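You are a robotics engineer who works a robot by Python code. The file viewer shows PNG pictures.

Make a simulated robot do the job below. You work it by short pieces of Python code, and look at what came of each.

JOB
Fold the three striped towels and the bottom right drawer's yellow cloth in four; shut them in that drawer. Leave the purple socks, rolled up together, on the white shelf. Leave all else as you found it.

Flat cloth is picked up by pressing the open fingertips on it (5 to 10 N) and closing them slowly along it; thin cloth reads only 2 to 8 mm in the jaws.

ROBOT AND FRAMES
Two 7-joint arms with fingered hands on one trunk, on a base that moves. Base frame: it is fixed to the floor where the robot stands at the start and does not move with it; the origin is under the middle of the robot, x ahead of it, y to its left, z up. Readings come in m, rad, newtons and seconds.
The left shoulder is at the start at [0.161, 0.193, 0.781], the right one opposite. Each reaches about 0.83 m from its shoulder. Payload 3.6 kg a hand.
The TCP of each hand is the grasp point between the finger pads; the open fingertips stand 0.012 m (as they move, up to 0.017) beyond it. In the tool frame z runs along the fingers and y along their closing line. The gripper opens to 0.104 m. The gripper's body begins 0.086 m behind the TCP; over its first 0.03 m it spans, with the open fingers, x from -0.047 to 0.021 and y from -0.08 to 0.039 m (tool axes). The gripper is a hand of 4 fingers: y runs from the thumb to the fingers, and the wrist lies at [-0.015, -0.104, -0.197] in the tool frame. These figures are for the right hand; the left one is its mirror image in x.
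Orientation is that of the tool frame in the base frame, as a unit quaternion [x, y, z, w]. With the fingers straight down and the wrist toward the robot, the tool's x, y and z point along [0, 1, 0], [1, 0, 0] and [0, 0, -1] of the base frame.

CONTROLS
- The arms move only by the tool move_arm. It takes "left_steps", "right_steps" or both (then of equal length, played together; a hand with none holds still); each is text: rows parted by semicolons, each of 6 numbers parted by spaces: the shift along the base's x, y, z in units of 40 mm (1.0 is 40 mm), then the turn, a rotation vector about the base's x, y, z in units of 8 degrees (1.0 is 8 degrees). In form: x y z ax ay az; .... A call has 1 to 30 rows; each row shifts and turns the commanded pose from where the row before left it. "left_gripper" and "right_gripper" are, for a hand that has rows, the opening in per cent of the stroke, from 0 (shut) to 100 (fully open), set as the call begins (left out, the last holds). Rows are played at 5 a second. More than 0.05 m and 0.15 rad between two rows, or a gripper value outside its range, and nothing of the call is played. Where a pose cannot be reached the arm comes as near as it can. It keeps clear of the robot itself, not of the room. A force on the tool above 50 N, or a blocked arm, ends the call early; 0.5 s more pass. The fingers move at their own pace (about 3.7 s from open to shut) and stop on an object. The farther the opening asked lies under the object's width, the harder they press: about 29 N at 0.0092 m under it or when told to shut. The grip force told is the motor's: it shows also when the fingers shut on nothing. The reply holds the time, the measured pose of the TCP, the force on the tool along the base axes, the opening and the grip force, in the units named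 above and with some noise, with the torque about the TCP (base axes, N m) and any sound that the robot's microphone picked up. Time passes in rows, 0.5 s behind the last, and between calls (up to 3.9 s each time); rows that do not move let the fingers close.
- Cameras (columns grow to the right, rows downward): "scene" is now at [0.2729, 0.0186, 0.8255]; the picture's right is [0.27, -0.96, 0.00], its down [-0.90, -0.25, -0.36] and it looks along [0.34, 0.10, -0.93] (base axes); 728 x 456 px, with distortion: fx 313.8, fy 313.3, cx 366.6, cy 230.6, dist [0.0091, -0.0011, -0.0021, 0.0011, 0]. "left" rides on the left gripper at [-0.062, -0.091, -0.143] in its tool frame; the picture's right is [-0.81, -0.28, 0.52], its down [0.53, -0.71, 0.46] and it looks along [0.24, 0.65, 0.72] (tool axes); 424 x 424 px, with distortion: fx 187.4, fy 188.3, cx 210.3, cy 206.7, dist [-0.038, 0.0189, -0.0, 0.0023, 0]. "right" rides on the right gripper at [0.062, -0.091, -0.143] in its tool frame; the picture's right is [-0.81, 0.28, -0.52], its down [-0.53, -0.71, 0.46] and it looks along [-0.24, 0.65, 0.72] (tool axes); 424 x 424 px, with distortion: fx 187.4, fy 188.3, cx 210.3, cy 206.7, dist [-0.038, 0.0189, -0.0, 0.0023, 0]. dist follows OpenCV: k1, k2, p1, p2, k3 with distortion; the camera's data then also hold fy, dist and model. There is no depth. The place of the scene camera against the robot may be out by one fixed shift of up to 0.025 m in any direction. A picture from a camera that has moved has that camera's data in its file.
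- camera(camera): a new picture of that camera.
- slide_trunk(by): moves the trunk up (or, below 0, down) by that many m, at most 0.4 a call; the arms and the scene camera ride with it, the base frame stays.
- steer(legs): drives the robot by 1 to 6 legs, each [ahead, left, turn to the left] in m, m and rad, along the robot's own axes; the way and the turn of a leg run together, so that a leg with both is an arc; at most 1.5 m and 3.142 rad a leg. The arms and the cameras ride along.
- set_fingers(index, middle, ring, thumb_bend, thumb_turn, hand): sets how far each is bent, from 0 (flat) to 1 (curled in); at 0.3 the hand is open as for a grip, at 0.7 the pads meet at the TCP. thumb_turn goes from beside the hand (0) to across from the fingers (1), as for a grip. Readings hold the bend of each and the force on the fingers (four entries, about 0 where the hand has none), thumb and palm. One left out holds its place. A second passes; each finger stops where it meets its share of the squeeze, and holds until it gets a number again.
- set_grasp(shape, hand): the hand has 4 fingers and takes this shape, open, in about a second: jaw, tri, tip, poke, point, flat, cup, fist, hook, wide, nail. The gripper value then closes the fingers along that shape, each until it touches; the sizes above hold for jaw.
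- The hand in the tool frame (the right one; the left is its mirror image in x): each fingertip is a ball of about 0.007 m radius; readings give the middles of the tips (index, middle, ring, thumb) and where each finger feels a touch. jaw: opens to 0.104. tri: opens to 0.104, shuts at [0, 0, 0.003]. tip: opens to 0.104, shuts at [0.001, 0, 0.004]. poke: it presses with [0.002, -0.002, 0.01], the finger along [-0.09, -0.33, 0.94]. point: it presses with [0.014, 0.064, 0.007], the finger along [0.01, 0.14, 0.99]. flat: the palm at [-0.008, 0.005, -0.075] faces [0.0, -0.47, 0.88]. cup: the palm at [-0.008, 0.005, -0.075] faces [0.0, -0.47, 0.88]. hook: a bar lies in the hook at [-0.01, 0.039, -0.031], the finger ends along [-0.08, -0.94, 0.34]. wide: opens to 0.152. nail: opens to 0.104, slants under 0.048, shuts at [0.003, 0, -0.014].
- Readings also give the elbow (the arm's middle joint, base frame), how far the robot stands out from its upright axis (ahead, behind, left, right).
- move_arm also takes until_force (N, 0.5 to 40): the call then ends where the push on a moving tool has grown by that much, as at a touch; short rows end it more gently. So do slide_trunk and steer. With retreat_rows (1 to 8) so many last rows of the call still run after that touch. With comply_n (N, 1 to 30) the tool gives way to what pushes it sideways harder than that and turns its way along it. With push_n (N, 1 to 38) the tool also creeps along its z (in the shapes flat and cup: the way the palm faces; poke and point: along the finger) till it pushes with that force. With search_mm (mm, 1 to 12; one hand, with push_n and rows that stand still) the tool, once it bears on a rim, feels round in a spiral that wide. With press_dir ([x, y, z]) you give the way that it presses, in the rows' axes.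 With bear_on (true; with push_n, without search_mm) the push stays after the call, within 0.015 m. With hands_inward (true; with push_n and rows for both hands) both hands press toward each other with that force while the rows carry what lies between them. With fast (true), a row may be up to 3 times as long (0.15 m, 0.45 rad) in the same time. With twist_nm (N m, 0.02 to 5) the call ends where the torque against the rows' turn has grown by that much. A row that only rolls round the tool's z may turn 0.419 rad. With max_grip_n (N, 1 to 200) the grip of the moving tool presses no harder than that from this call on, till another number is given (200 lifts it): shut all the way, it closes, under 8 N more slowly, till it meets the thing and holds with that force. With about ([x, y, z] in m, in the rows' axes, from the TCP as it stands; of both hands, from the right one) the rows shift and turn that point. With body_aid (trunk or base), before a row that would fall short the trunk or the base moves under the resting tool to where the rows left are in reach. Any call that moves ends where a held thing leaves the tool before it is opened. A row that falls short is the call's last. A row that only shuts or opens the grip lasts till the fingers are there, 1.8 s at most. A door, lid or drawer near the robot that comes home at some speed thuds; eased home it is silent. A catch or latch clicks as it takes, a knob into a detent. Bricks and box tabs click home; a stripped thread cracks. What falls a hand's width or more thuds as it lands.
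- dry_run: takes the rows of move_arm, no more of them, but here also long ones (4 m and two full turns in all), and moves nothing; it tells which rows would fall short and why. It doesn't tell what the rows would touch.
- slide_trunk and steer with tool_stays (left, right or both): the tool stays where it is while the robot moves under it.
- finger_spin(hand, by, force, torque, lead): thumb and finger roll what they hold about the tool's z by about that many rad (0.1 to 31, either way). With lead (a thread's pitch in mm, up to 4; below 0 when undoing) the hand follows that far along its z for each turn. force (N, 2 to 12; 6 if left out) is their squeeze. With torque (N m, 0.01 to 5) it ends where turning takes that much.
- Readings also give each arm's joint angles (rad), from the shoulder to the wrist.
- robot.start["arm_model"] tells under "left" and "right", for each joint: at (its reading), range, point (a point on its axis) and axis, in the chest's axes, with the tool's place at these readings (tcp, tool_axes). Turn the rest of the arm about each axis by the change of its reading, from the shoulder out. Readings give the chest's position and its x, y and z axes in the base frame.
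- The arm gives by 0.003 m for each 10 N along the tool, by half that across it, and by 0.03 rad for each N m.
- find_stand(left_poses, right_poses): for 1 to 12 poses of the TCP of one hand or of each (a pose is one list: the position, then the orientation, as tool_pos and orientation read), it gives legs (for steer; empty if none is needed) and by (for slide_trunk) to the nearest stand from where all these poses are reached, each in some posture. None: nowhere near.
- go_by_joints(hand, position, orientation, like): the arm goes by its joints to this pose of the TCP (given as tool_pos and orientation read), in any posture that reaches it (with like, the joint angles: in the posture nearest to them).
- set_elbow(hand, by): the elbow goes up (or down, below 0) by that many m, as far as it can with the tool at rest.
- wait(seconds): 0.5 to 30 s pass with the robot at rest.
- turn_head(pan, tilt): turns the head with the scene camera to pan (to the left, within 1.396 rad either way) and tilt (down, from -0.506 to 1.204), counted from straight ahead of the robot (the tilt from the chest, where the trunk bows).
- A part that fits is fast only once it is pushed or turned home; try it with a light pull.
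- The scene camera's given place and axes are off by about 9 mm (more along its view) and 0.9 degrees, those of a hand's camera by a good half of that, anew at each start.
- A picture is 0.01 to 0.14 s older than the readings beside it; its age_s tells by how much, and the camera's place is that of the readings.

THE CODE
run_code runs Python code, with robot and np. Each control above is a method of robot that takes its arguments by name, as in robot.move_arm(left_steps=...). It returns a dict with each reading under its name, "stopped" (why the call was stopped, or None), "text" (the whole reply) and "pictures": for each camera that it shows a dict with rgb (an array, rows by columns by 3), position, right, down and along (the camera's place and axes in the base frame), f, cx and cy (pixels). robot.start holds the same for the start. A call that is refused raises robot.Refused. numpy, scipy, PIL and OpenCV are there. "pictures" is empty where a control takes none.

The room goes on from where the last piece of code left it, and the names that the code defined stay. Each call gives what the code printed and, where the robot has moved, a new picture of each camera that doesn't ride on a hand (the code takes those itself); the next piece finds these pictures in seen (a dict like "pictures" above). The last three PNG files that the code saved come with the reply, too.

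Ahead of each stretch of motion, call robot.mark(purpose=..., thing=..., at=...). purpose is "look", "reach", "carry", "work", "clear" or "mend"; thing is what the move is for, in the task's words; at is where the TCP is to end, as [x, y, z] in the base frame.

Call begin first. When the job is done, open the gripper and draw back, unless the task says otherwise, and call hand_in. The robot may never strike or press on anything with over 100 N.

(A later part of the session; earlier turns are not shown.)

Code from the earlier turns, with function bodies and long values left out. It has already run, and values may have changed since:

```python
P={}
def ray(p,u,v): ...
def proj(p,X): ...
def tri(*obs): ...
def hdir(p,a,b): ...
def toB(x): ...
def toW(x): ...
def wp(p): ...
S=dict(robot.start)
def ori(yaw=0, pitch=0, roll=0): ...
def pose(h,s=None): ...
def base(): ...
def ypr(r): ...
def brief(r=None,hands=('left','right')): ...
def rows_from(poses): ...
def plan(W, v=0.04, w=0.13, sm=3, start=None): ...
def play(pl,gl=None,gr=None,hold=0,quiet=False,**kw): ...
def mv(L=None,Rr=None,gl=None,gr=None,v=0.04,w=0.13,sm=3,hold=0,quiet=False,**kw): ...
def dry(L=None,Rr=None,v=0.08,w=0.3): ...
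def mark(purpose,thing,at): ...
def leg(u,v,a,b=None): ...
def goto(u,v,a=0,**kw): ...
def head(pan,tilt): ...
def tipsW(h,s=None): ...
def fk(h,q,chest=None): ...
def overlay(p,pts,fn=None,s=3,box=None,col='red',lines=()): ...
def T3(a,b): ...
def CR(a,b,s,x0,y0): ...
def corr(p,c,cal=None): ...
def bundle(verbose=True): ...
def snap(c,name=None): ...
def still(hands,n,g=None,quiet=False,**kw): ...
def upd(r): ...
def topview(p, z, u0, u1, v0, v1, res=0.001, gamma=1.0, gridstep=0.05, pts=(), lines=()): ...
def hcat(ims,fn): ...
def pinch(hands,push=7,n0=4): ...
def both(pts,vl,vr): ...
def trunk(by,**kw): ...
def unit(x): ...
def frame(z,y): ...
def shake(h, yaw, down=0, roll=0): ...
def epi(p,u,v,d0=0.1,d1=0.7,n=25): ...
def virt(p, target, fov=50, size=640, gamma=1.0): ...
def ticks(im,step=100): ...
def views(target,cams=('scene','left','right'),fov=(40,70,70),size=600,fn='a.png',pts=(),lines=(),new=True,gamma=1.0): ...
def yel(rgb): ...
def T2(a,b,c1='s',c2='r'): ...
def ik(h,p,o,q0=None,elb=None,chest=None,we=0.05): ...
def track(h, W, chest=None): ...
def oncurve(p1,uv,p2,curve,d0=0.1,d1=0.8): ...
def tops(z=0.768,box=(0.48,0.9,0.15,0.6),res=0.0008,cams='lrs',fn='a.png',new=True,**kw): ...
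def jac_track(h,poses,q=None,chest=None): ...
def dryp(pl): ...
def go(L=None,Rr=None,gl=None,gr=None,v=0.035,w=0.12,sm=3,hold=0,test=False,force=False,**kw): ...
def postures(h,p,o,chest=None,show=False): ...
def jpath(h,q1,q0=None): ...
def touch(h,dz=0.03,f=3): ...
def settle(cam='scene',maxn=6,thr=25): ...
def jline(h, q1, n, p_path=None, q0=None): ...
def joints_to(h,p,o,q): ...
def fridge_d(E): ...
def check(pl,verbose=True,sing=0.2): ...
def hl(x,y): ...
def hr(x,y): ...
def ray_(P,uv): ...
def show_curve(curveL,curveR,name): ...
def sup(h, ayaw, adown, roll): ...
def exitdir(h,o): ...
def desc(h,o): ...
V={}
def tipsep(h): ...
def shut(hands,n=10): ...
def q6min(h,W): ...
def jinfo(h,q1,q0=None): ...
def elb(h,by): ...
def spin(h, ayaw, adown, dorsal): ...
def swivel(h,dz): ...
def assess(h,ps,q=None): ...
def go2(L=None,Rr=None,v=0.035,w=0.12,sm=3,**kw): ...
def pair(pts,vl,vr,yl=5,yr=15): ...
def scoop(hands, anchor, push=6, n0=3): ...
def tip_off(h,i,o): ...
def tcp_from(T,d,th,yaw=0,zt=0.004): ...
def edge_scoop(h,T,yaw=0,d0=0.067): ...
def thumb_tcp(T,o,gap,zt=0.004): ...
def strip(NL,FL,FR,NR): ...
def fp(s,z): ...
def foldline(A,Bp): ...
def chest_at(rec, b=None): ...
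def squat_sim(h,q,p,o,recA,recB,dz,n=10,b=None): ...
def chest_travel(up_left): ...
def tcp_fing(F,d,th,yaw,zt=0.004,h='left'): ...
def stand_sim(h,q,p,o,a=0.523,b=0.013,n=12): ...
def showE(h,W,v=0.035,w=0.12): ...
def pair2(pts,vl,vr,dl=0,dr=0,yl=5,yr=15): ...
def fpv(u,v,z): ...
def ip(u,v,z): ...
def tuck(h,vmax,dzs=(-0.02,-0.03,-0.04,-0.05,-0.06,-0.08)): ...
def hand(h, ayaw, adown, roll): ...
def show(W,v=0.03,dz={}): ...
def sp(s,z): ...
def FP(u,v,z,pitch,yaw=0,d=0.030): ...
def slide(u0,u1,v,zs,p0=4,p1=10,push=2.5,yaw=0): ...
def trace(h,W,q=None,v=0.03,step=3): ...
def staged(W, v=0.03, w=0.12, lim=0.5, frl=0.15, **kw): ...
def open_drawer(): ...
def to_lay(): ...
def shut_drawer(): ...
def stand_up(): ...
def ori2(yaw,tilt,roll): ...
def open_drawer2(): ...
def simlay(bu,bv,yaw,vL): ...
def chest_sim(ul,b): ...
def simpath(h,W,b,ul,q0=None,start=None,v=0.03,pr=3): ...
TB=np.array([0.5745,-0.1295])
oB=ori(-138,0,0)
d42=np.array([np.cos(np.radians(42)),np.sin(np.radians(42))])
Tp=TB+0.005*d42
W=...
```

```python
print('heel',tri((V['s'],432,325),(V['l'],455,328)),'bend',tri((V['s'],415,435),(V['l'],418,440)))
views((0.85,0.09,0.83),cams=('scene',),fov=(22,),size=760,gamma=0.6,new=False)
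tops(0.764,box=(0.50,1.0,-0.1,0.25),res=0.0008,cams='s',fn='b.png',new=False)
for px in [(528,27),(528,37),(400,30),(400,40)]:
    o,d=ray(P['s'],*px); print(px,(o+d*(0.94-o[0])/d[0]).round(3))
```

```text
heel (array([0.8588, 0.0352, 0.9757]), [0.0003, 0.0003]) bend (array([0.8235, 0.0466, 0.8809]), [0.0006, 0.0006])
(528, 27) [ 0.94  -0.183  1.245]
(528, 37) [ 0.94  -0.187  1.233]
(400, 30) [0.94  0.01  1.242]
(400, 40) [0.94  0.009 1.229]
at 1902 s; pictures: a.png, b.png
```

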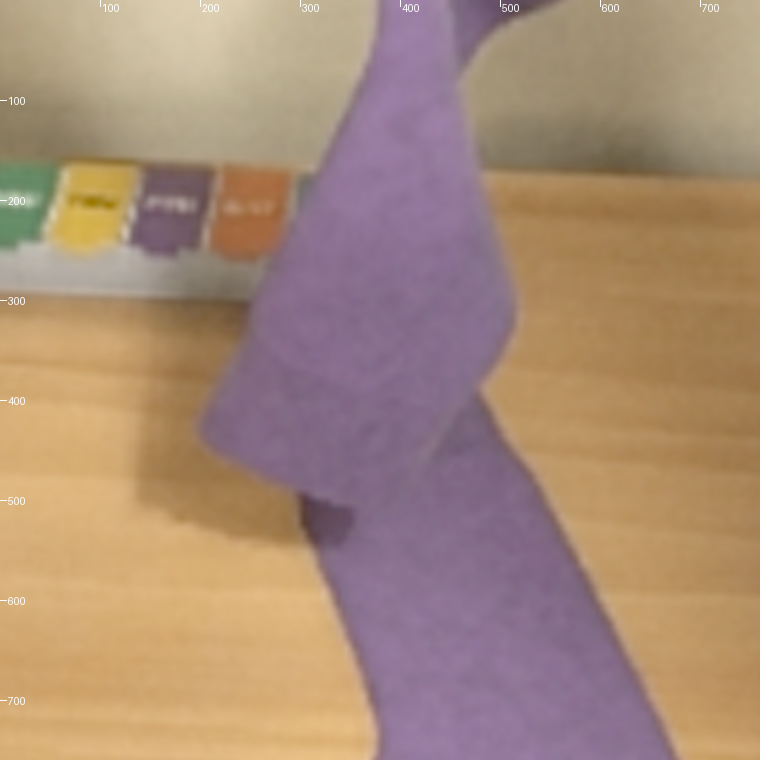

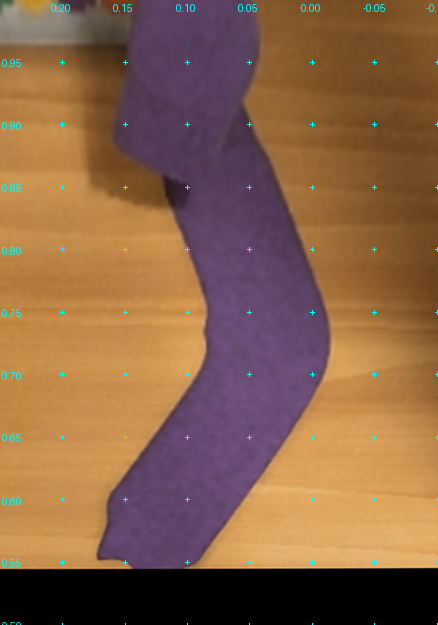

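```python
W=[((0.875,0.064,1.122),ori(-6,41,0)),((0.932,0.058,1.108),ori(-4,44,0))]
if go(L=W,test=True):
    go(L=W,v=0.01,w=0.06,hold=4)
    views((0.91,0.10,0.82),cams=('scene','left'),fov=(30,80),size=600,gamma=0.6)
    W=[((0.918,0.058,1.085),ori(-4,43,0)),((0.885,0.06,1.052),ori(-4,41,0)),((0.835,0.062,1.003),ori(-4,38,0))]
    go(L=W,v=[0.006,0.009,0.012],sm=2,hold=1)
    tops(0.766,box=(0.55,1.0,-0.1,0.25),res=0.0007,cams='sl',fn='b.png')
```

```text
l q [ 2.18  0.26 -1.67  1.28  0.28 -0.94  1.5 ] |q6|>0.94 m j1 0.66 elb [0.54 0.32 1.19] vmax 0.38 zmin 1.19 
test True True
  l q [ 2.18  0.26 -1.67  1.27  0.28 -0.94  1.5 ] |q6|>0.94 m j1 0.65 elb [0.54 0.32 1.19] vmax 0.39 zmin 1.19 
t 1906.5 stopped None base [0.1608 0.0685 0.004 ] chest [0.2179 0.0705 1.1658] trunk [-0.39, 0.146]
  left [0.9317 0.0579 1.108 ] ypr [-4.3 44.2  0.1] F [ 1.3 -0.4 -0.1] gap 0.0 grip 28.5 ff [0.1, 0.0, 0.0, 0.1, 0.1, 0.0] elb [0.54 0.32 1.19]
  l q [ 2.06  0.4  -1.74  1.71  0.17 -1.22  1.66] |q6|>0.94 m j2 0.67 elb [0.53 0.36 1.14] vmax 0.36 zmin 1.14 
t 1911.1 stopped None base [0.1608 0.0685 0.004 ] chest [0.2177 0.0704 1.1665] trunk [-0.39, 0.146]
  left [0.8346 0.0622 1.0033] ypr [-3.9 38.2  0. ] F [ 1.4 -0.3 -0.1] gap 0.0 grip 28.6 ff [0.0, 0.1, 0.0, 0.0, 0.1, 0.0] elb [0.53 0.36 1.14]
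at 1912 s; pictures: scene, a.png, b.png
```

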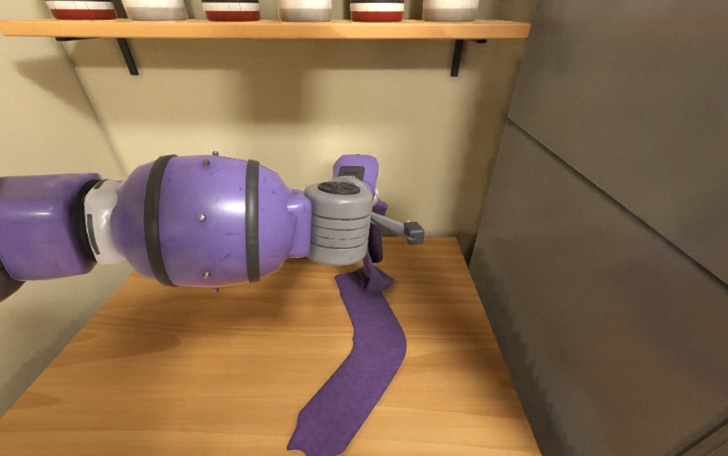

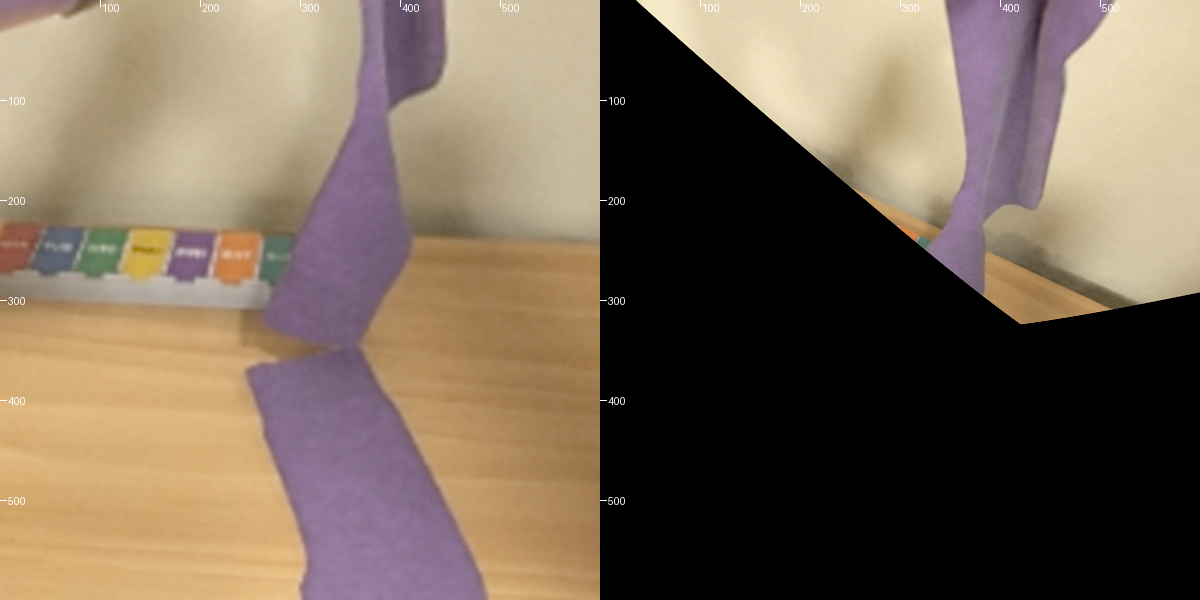

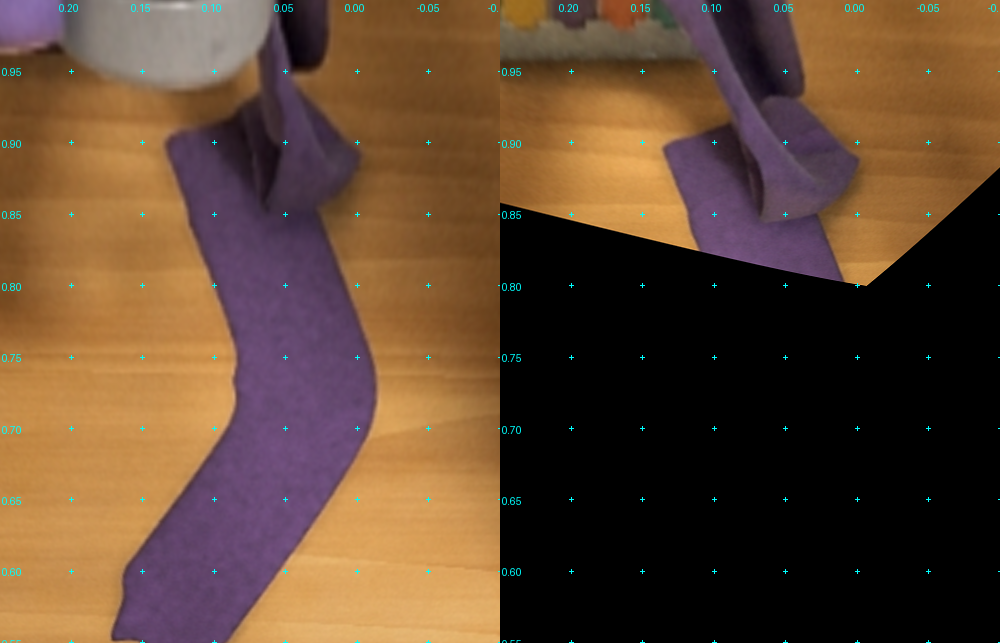

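```python
views((0.875,0.05,0.81),cams=('scene','left'),fov=(17,44),size=800,gamma=0.55,new=True)
```

```text
at 1916 s; pictures: a.png
```

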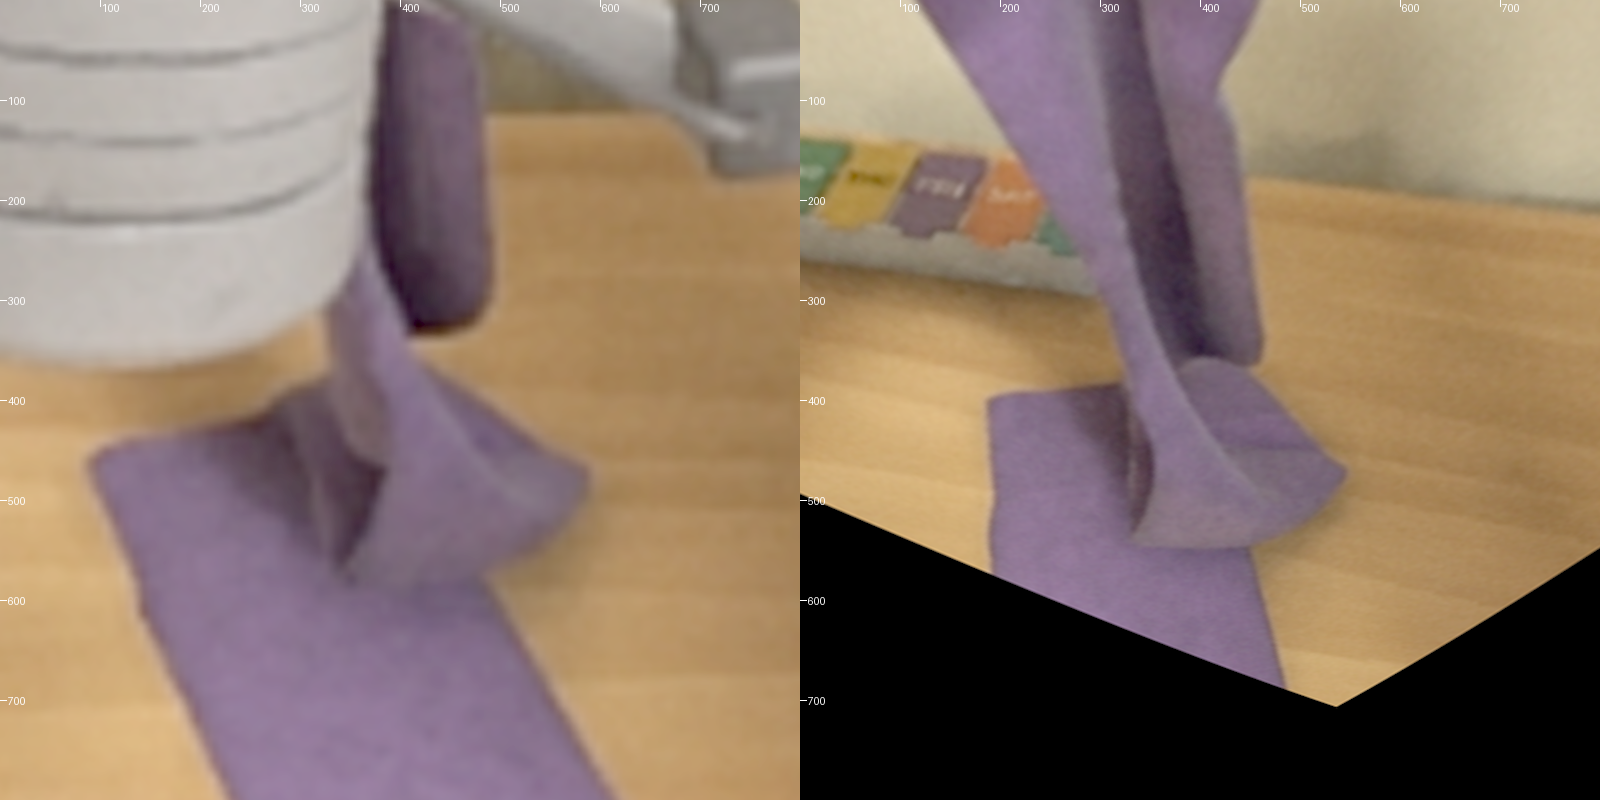

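```python
mark('mend','purple sock: lift the buckled cuff free',(0.935,0.058,1.112))
W=[((0.88,0.06,1.085),ori(-4,41,0)),((0.915,0.058,1.118),ori(-4,44,0)),((0.943,0.055,1.11),ori(-4,47,0))]
if go(L=W,test=True):
    go(L=W,v=[0.016,0.012,0.008],hold=4); print('leant' in S['text'],tipsep('left'))
    views((0.92,0.08,0.87),cams=('scene','left'),fov=(36,70),size=760,gamma=0.6)
```

```text
l q [ 2.15  0.24 -1.66  1.22  0.19 -0.91  1.55] |q6|>0.91 m j2 0.64 elb [0.54 0.31 1.18] vmax 0.36 zmin 1.15 
test True True
  l q [ 2.15  0.24 -1.66  1.22  0.19 -0.91  1.55] |q6|>0.91 m j2 0.64 elb [0.54 0.31 1.18] vmax 0.36 zmin 1.15 
t 1920.4 stopped None base [0.1608 0.0685 0.004 ] chest [0.2179 0.0705 1.1655] trunk [-0.39, 0.146]
  left [0.9434 0.0556 1.1096] ypr [-4.1 46.9  0.1] F [ 1.4 -0.3 -0.3] gap 0.0 grip 29.3 ff [0.0, 0.0, 0.0, 0.0, 0.0, 0.0] elb [0.55 0.31 1.18]
False [0.0108 0.0074 0.0059]
at 1921 s; pictures: scene, a.png
```

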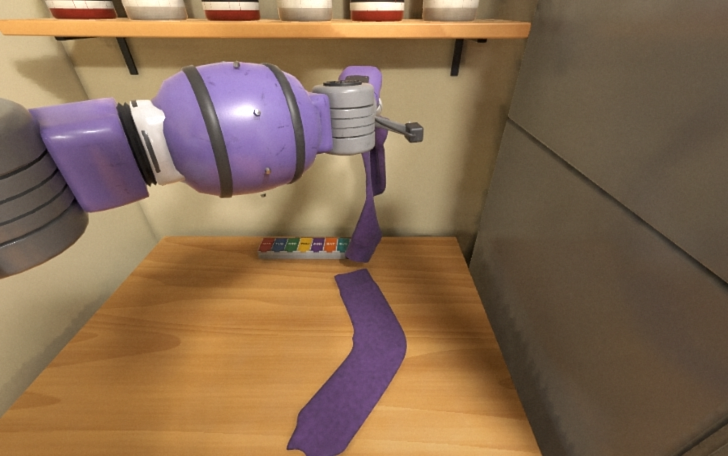

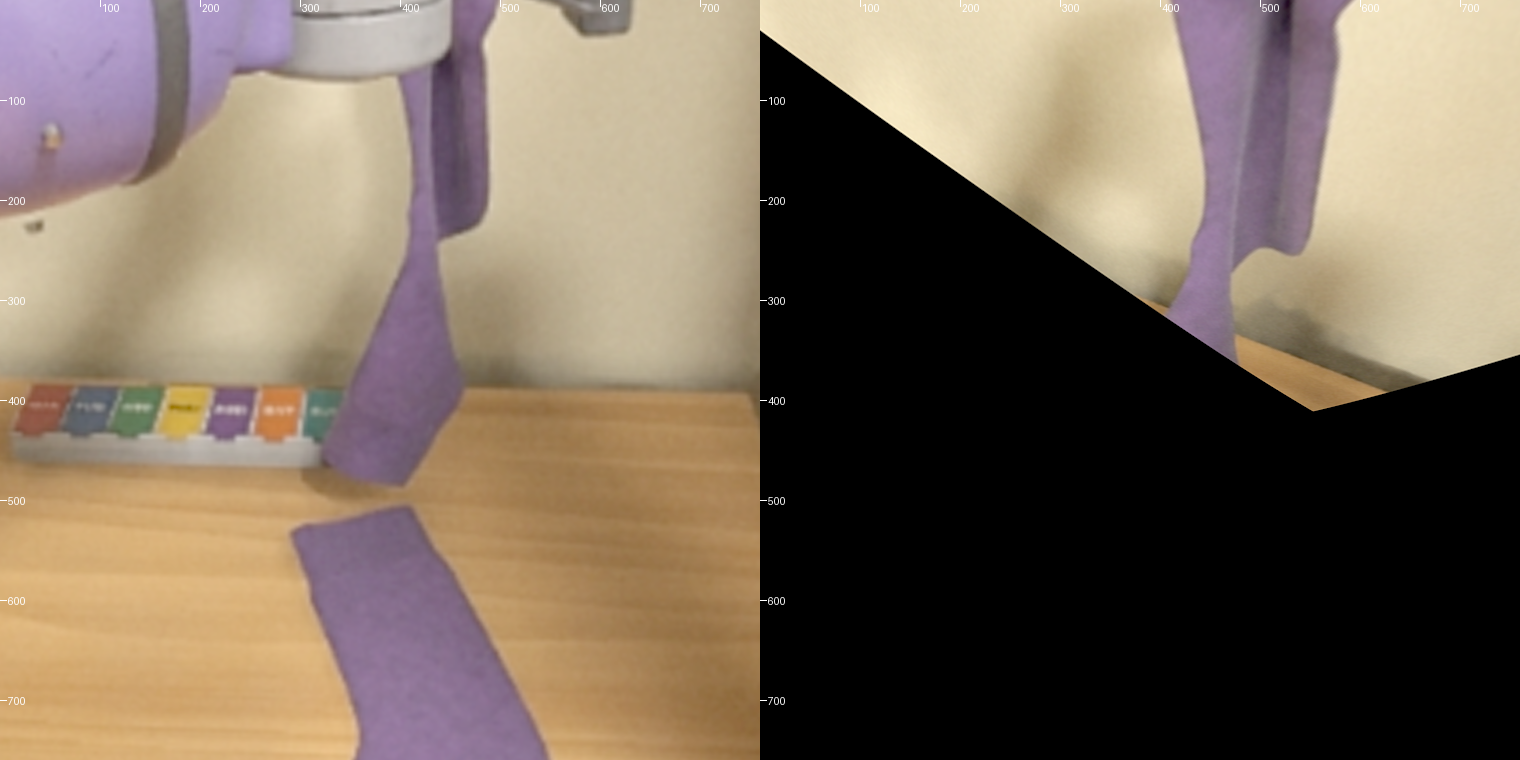

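```python
mark('carry','purple sock onto its mate',(0.615,0.10,0.785))
W=[((0.936,0.057,1.09),ori(-4,46,0)),((0.90,0.06,1.08),ori(-4,44,0)),((0.862,0.062,1.064),ori(-4,42,0))]
go(L=W,v=[0.005,0.007,0.008],sm=2,hold=1)
views((0.90,0.07,0.82),cams=('scene','left'),fov=(22,50),size=700,gamma=0.55,new=True)
print(tipsep('left'))
```

```text
l q [ 2.12  0.39 -1.67  1.64  0.2  -1.17  1.59] |q6|>0.91 m j2 0.64 elb [0.53 0.35 1.17] vmax 0.35 zmin 1.17 
t 1924.7 stopped None base [0.1608 0.0685 0.004 ] chest [0.2179 0.0704 1.1658] trunk [-0.39, 0.146]
  left [0.8619 0.0621 1.0644] ypr [-3.9 42.  -0.2] F [ 2.1 -0.4 -0.3] gap 0.0 grip 28.9 ff [0.1, 0.1, 0.0, 0.1, 0.0, 0.1] elb [0.53 0.35 1.17]
[0.0108 0.0074 0.0059]
at 1925 s; pictures: scene, a.png
```

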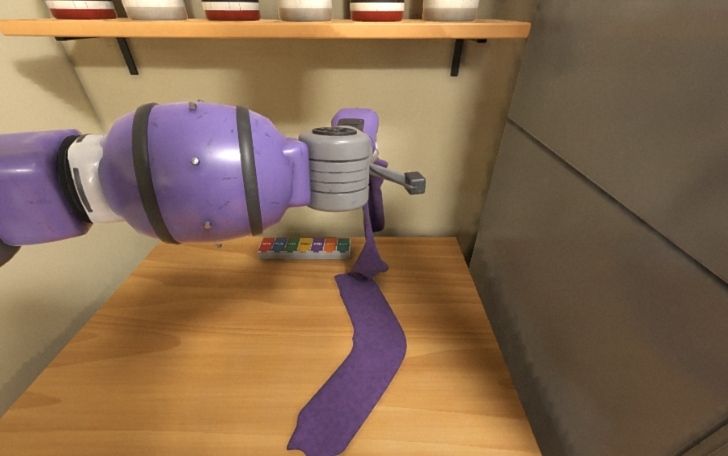

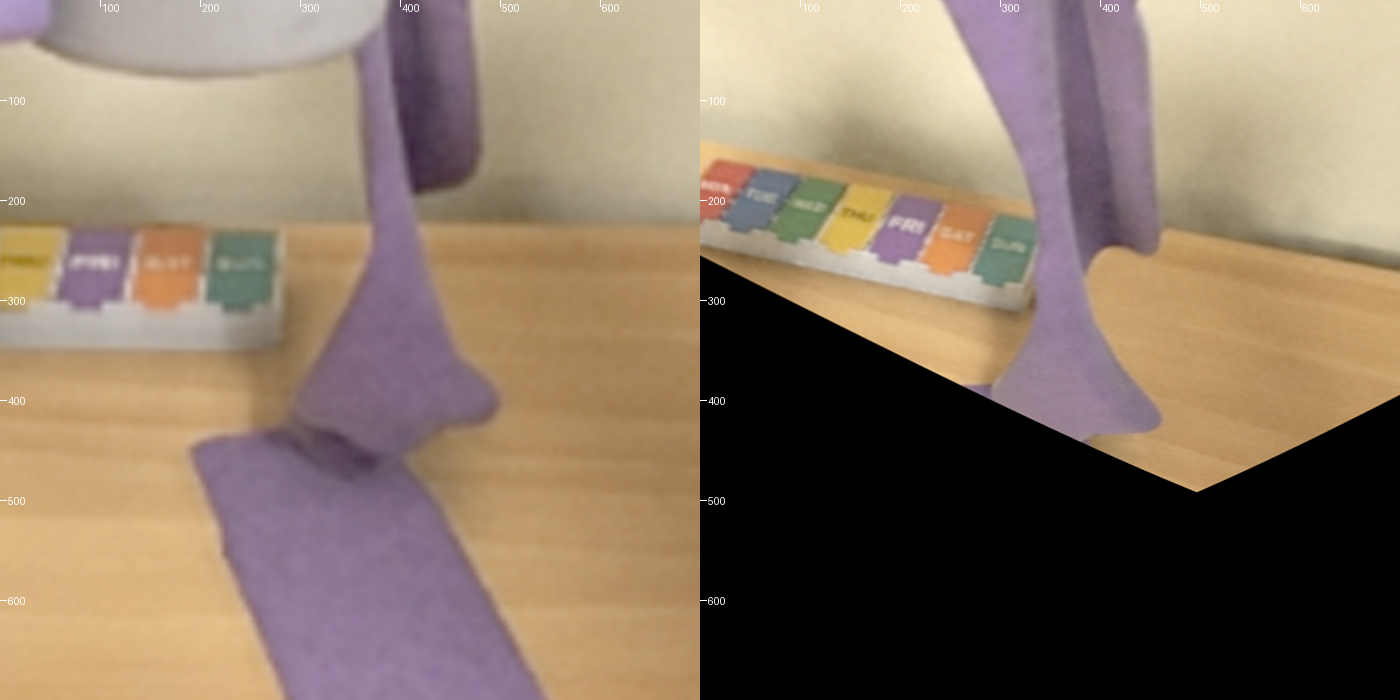

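```python
W=[((0.895,0.075,1.103),ori(2,44,0)),((0.934,0.103,1.108),ori(12,46,0))]
W2=[((0.929,0.103,1.089),ori(14,46,0)),((0.893,0.091,1.079),ori(14,44,0)),((0.856,0.078,1.062),ori(14,42,0)),((0.815,0.064,1.022),ori(12,40,0))]
if go(L=W+W2,test=True):
    go(L=W,v=0.008,hold=2)
    go(L=W2,v=[0.005,0.007,0.008,0.01],sm=2,hold=1)
    views((0.88,0.08,0.82),cams=('scene','left'),fov=(22,50),size=700,gamma=0.55,new=True)
    tops(0.766,box=(0.65,1.0,-0.1,0.25),res=0.0007,cams='sl',fn='b.png',new=False)
    print(tipsep('left'))
```

```text
l q [ 2.05  0.26 -1.7   1.7   0.2  -1.62  1.72] |q6|>1.18 m j6 0.39 elb [0.54 0.32 1.15] vmax 0.35 zmin 1.15 
test True True
  l q [ 2.16  0.22 -1.66  1.24  0.21 -1.23  1.57] |q6|>1.17 m j2 0.62 elb [0.55 0.3  1.18] vmax 0.35 zmin 1.17 
t 1928.9 stopped None base [0.1608 0.0685 0.004 ] chest [0.2178 0.0705 1.1661] trunk [-0.39, 0.146]
  left [0.9341 0.1029 1.1076] ypr [12.2 45.8  0. ] F [ 1.9 -0.6  0.4] gap 0.0 grip 29.2 ff [0.0, 0.0, 0.0, 0.0, 0.0, 0.0] elb [0.55 0.3  1.18]
  l q [ 2.06  0.26 -1.71  1.7   0.2  -1.62  1.73] |q6|>1.23 m j6 0.39 elb [0.54 0.31 1.15] vmax 0.31 zmin 1.15 
t 1934.0 stopped None base [0.1608 0.0685 0.004 ] chest [0.2179 0.0705 1.166 ] trunk [-0.39, 0.146]
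  left [0.8153 0.0638 1.0221] ypr [11.8 40.3  0.2] F [1.9 0.  0.3] gap 0.0 grip 28.7 ff [0.0, 0.0, 0.0, 0.1, 0.1, 0.1] elb [0.54 0.31 1.15]
[0.0104 0.0069 0.0052]
at 1935 s; pictures: scene, a.png, b.png
```

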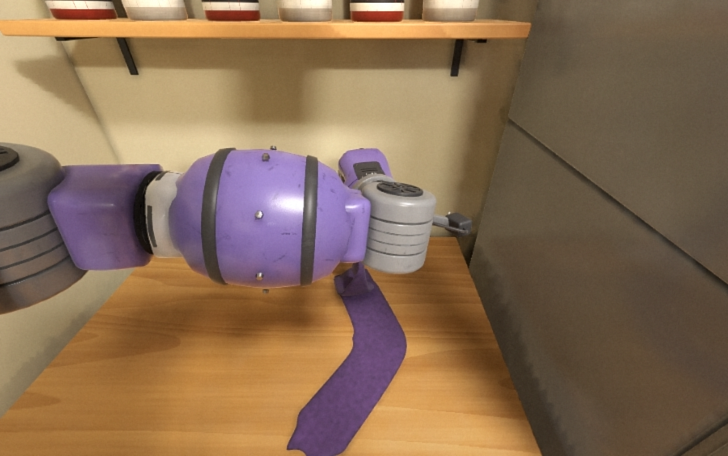

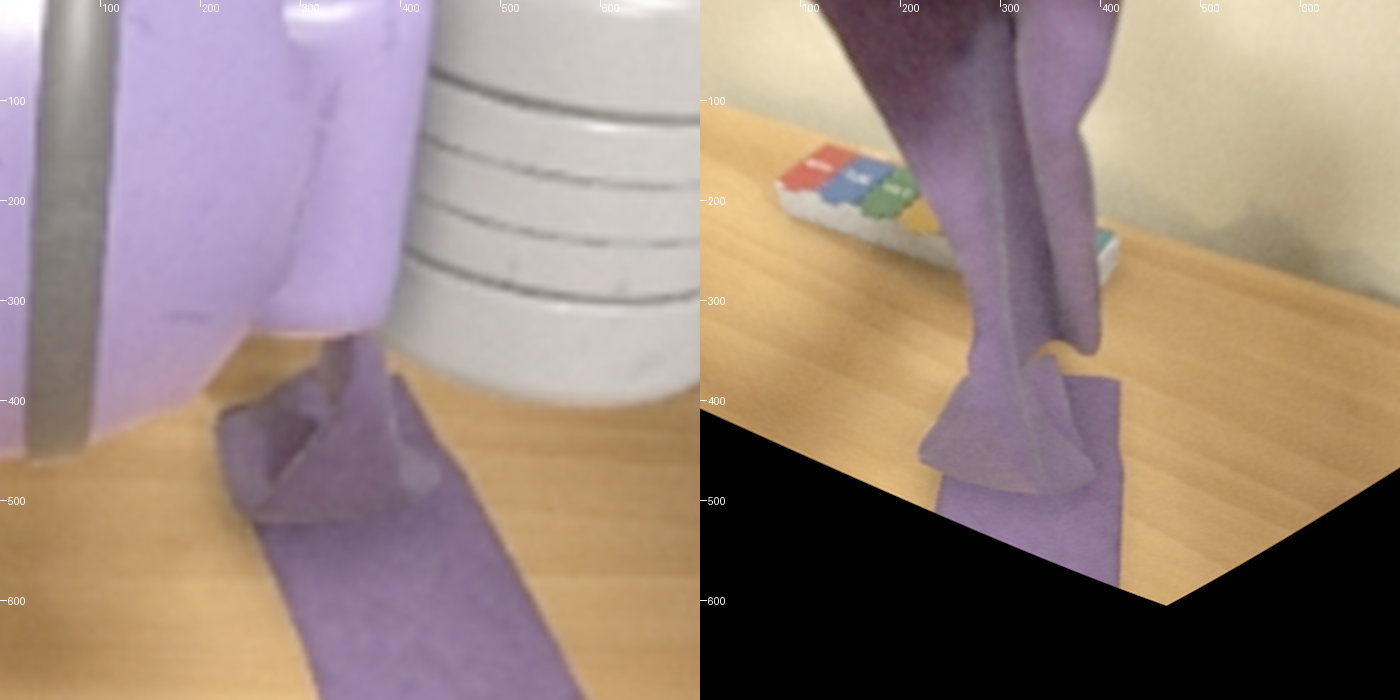

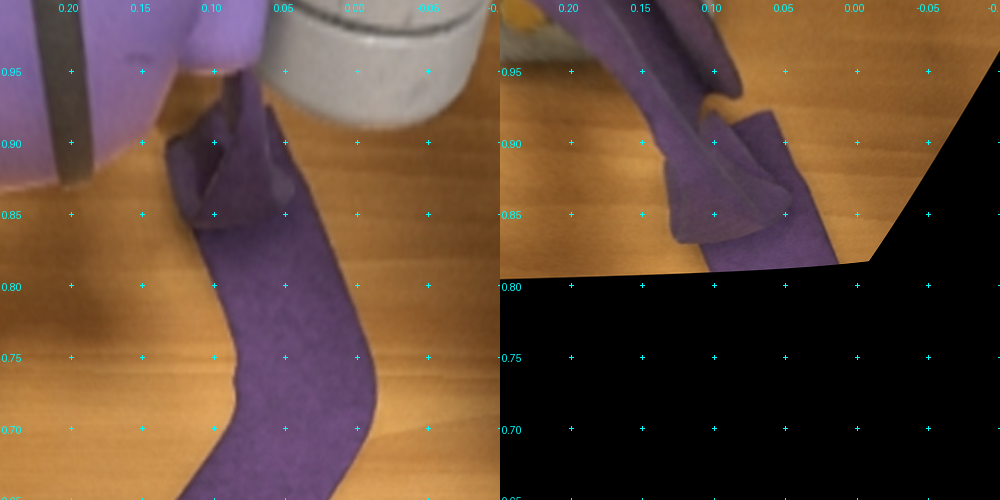

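```python
W=[((0.762,0.046,0.965),ori(8,37,0)),((0.712,0.036,0.912),ori(-4,33,0)),((0.678,0.048,0.872),ori(-18,30,0))]
if go(L=W,test=True):
    go(L=W,v=0.011,w=0.06,sm=2,hold=1)
    head(0.0,0.9)
    views((0.74,0.05,0.80),cams=('scene','left'),fov=(36,70),size=700,gamma=0.55,new=True)
    tops(0.768,box=(0.5,1.0,-0.1,0.25),res=0.0008,cams='sl',fn='b.png',new=False)
    print(tipsep('left'))
```

```text
l q [ 1.91  0.5  -1.99  2.12 -0.07 -1.29  1.82] |q6|>1.29 m j6 0.35 elb [0.52 0.39 1.1 ] vmax 0.39 zmin 1.10 
test True True
  l q [ 1.91  0.5  -1.99  2.12 -0.07 -1.29  1.82] |q6|>1.29 m j6 0.33 elb [0.52 0.39 1.1 ] vmax 0.39 zmin 1.10 
t 1939.5 stopped None base [0.1608 0.0685 0.004 ] chest [0.2178 0.0705 1.1661] trunk [-0.39, 0.146]
  left [0.6765 0.0486 0.8715] ypr [-17.9  29.9  -0.3] F [ 1.1 -0.2 -0.5] gap 0.0 grip 28.9 ff [0.0, 0.0, 0.1, 0.0, 0.1, 0.0] elb [0.51 0.39 1.09]
[0.0107 0.008  0.0055]
at 1941 s; pictures: scene, a.png, b.png
```

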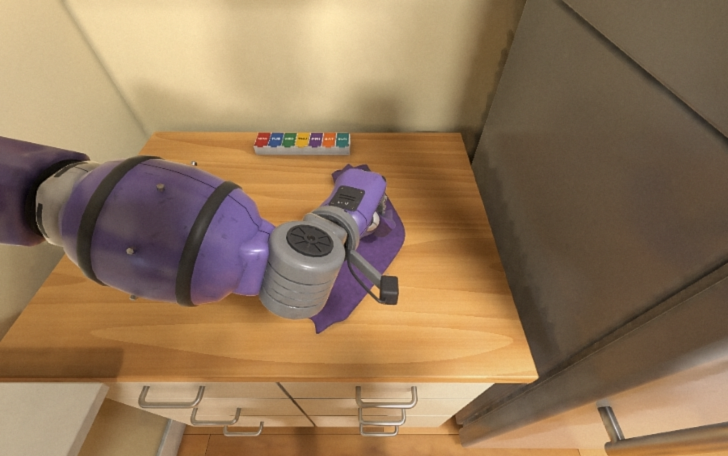

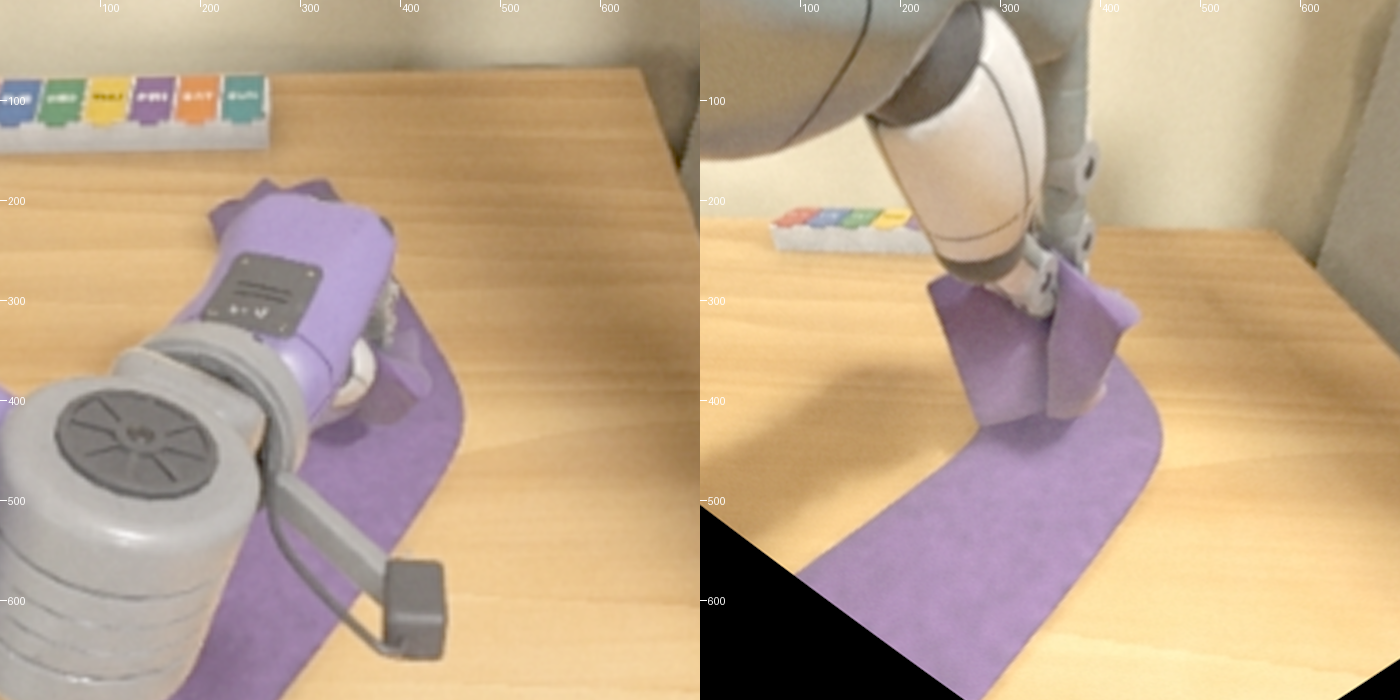

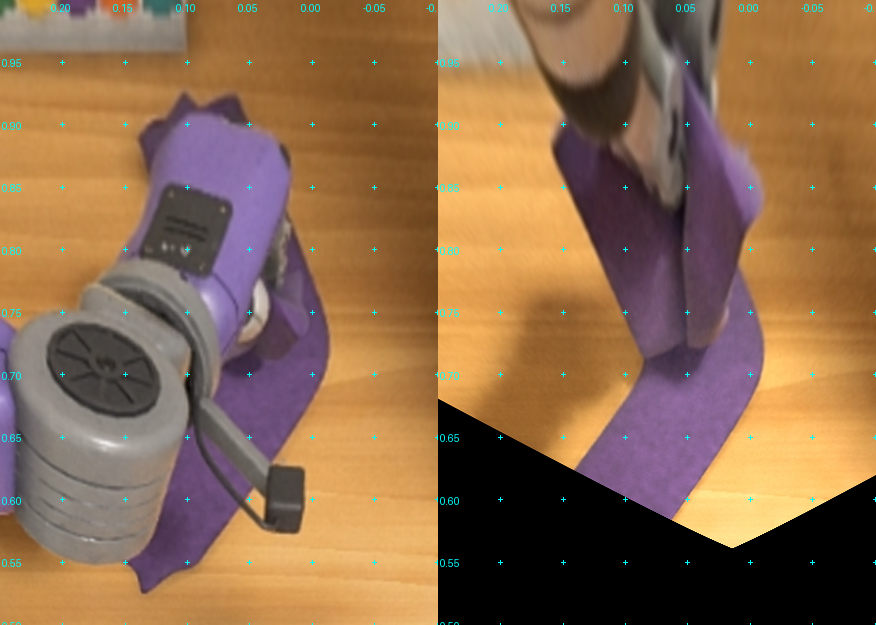

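```python
W=[((0.642,0.078,0.826),ori(-32,26,0)),((0.612,0.102,0.79),ori(-38,22,0))]
if go(L=W,test=True):
    go(L=W,v=0.009,w=0.06,sm=2,hold=1)
    views((0.70,0.07,0.78),cams=('scene','left'),fov=(48,80),size=700,gamma=0.55,new=True)
    tops(0.768,box=(0.5,1.0,-0.1,0.25),res=0.0008,cams='sl',fn='b.png',new=False)
    print(tipsep('left'))
```

```text
l q [ 1.87  0.76 -2.19  2.14 -0.33 -0.8   1.79] |q6|>0.80 m j4 0.36 elb [0.47 0.46 1.09] vmax 0.46 zmin 1.09 
test True True
  l q [ 1.87  0.76 -2.19  2.14 -0.33 -0.8   1.79] |q6|>0.80 m j4 0.36 elb [0.47 0.46 1.09] vmax 0.46 zmin 1.09 
t 1944.0 stopped None base [0.1608 0.0685 0.004 ] chest [0.218  0.0705 1.1654] trunk [-0.39, 0.146]
  left [0.6124 0.1018 0.7897] ypr [-38.1  21.8  -0. ] F [ 0.7 -0.1 -0.5] gap 0.0 grip 28.8 ff [0.1, 0.0, 0.0, 0.0, 0.0, 0.0] elb [0.47 0.46 1.09]
[0.0107 0.008  0.0055]
at 1945 s; pictures: scene, a.png, b.png
```

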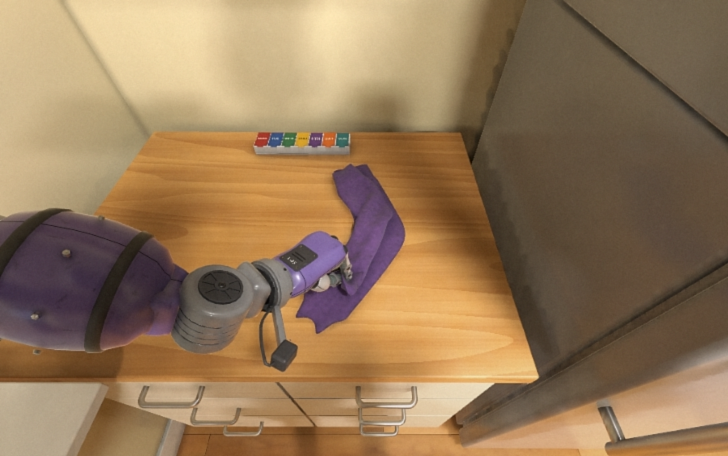

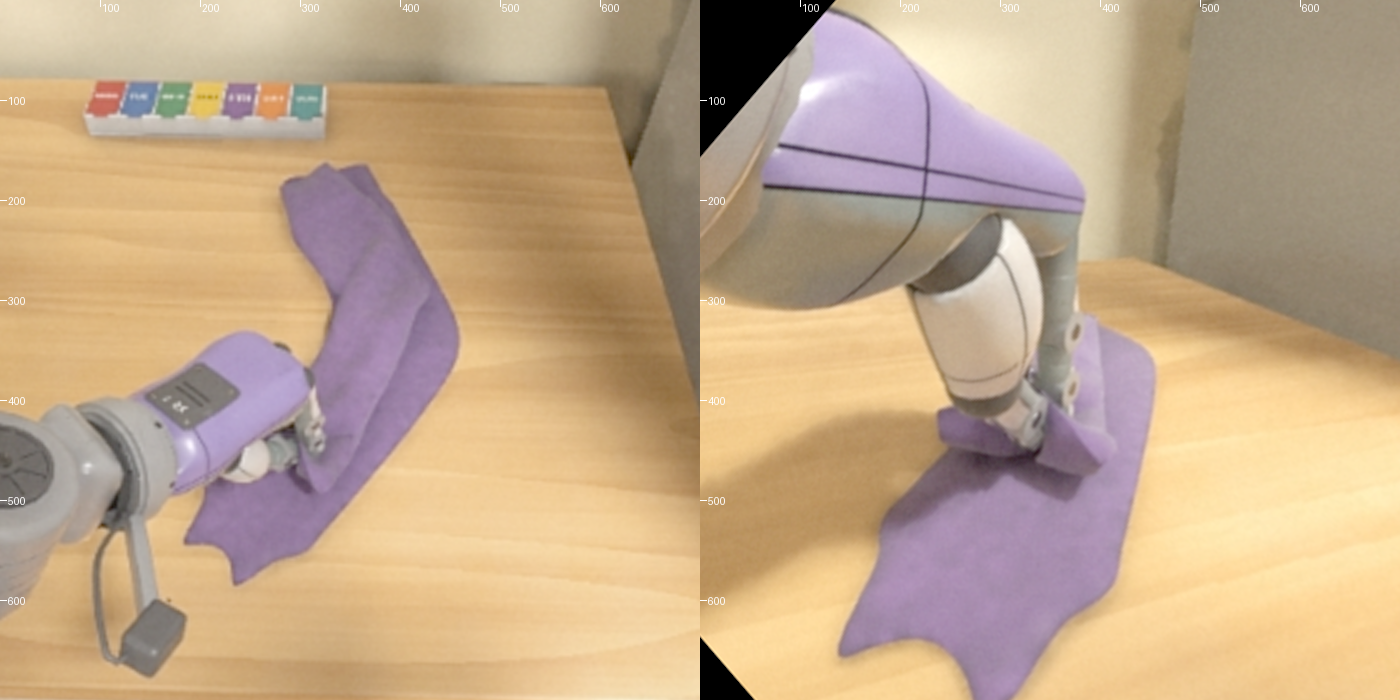

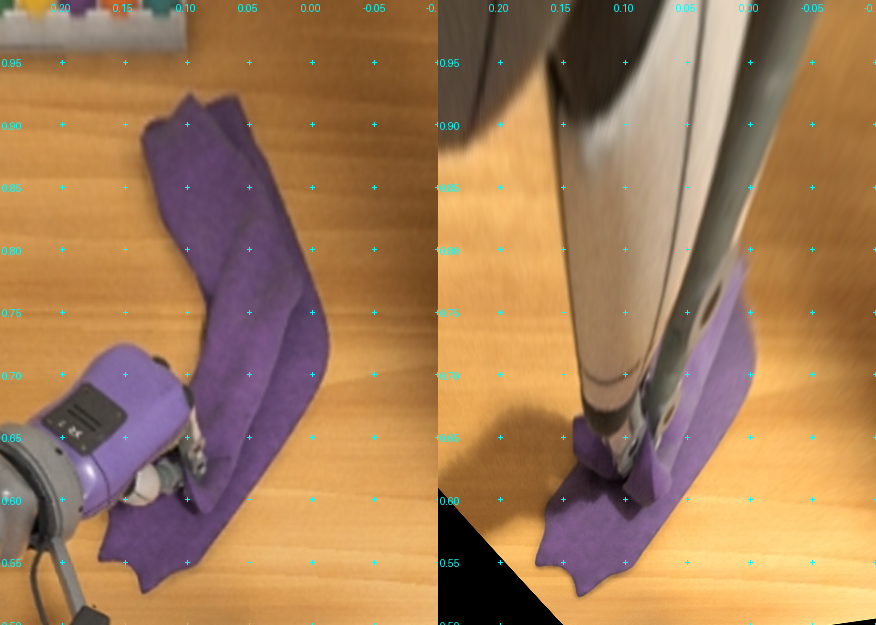

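```python
df=np.array([np.cos(np.radians(-36)),np.sin(np.radians(-36)),0]); p=pose('left')[0]
mark('clear','purple sock',(0.565,0.135,0.84))
go(L=[(p+0.012*df+[0,0,-0.002],ori(-38,12,0)),(p+0.026*df+[0,0,0.002],ori(-38,6,0))],gl=35,v=0.004,w=0.05,sm=1,hold=2)
go(L=[(p+0.024*df+[0,0,0.035],ori(-38,6,0)),((0.575,0.13,0.85),ori(-36,3,0))],v=0.012,gl=45)
views((0.70,0.07,0.78),cams=('scene','left'),fov=(44,70),size=800,gamma=0.55,new=True)
tops(0.768,box=(0.5,1.0,-0.1,0.25),res=0.0007,cams='sl',fn='b.png',new=False)
```

```text
l q [ 2.15  0.53 -2.29  2.02  0.27 -0.69  1.64] |q6|>0.69 m j3 0.27 elb [0.52 0.4  1.16] vmax 0.45 zmin 1.10 
t 1946.6 stopped None base [0.1608 0.0685 0.004 ] chest [0.2179 0.0705 1.1654] trunk [-0.39, 0.146]
  left [0.6338 0.086  0.7925] ypr [-37.9   6.1   0. ] F [ 0.7  0.8 -0.8] gap 0.0367 grip 0.0 ff [0.1, 0.0, 0.0, 0.0, 0.0, 0.1] elb [0.51 0.41 1.14]
  l q [ 2.3   0.74 -2.29  2.35  0.44 -0.83  1.52] |q6|>0.71 m j4 0.16 elb [0.48 0.46 1.19] vmax 0.46 zmin 1.15 
t 1949.4 stopped None base [0.1608 0.0685 0.004 ] chest [0.2177 0.0705 1.167 ] trunk [-0.39, 0.146]
  left [0.5746 0.1297 0.85  ] ypr [-35.9   3.1   0. ] F [ 0.6  0.6 -0.8] gap 0.045 grip 0.1 ff [0.0, 0.0, 0.0, 0.0, 0.0, 0.0] elb [0.47 0.47 1.17]
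at 1949 s; pictures: scene, a.png, b.png
```

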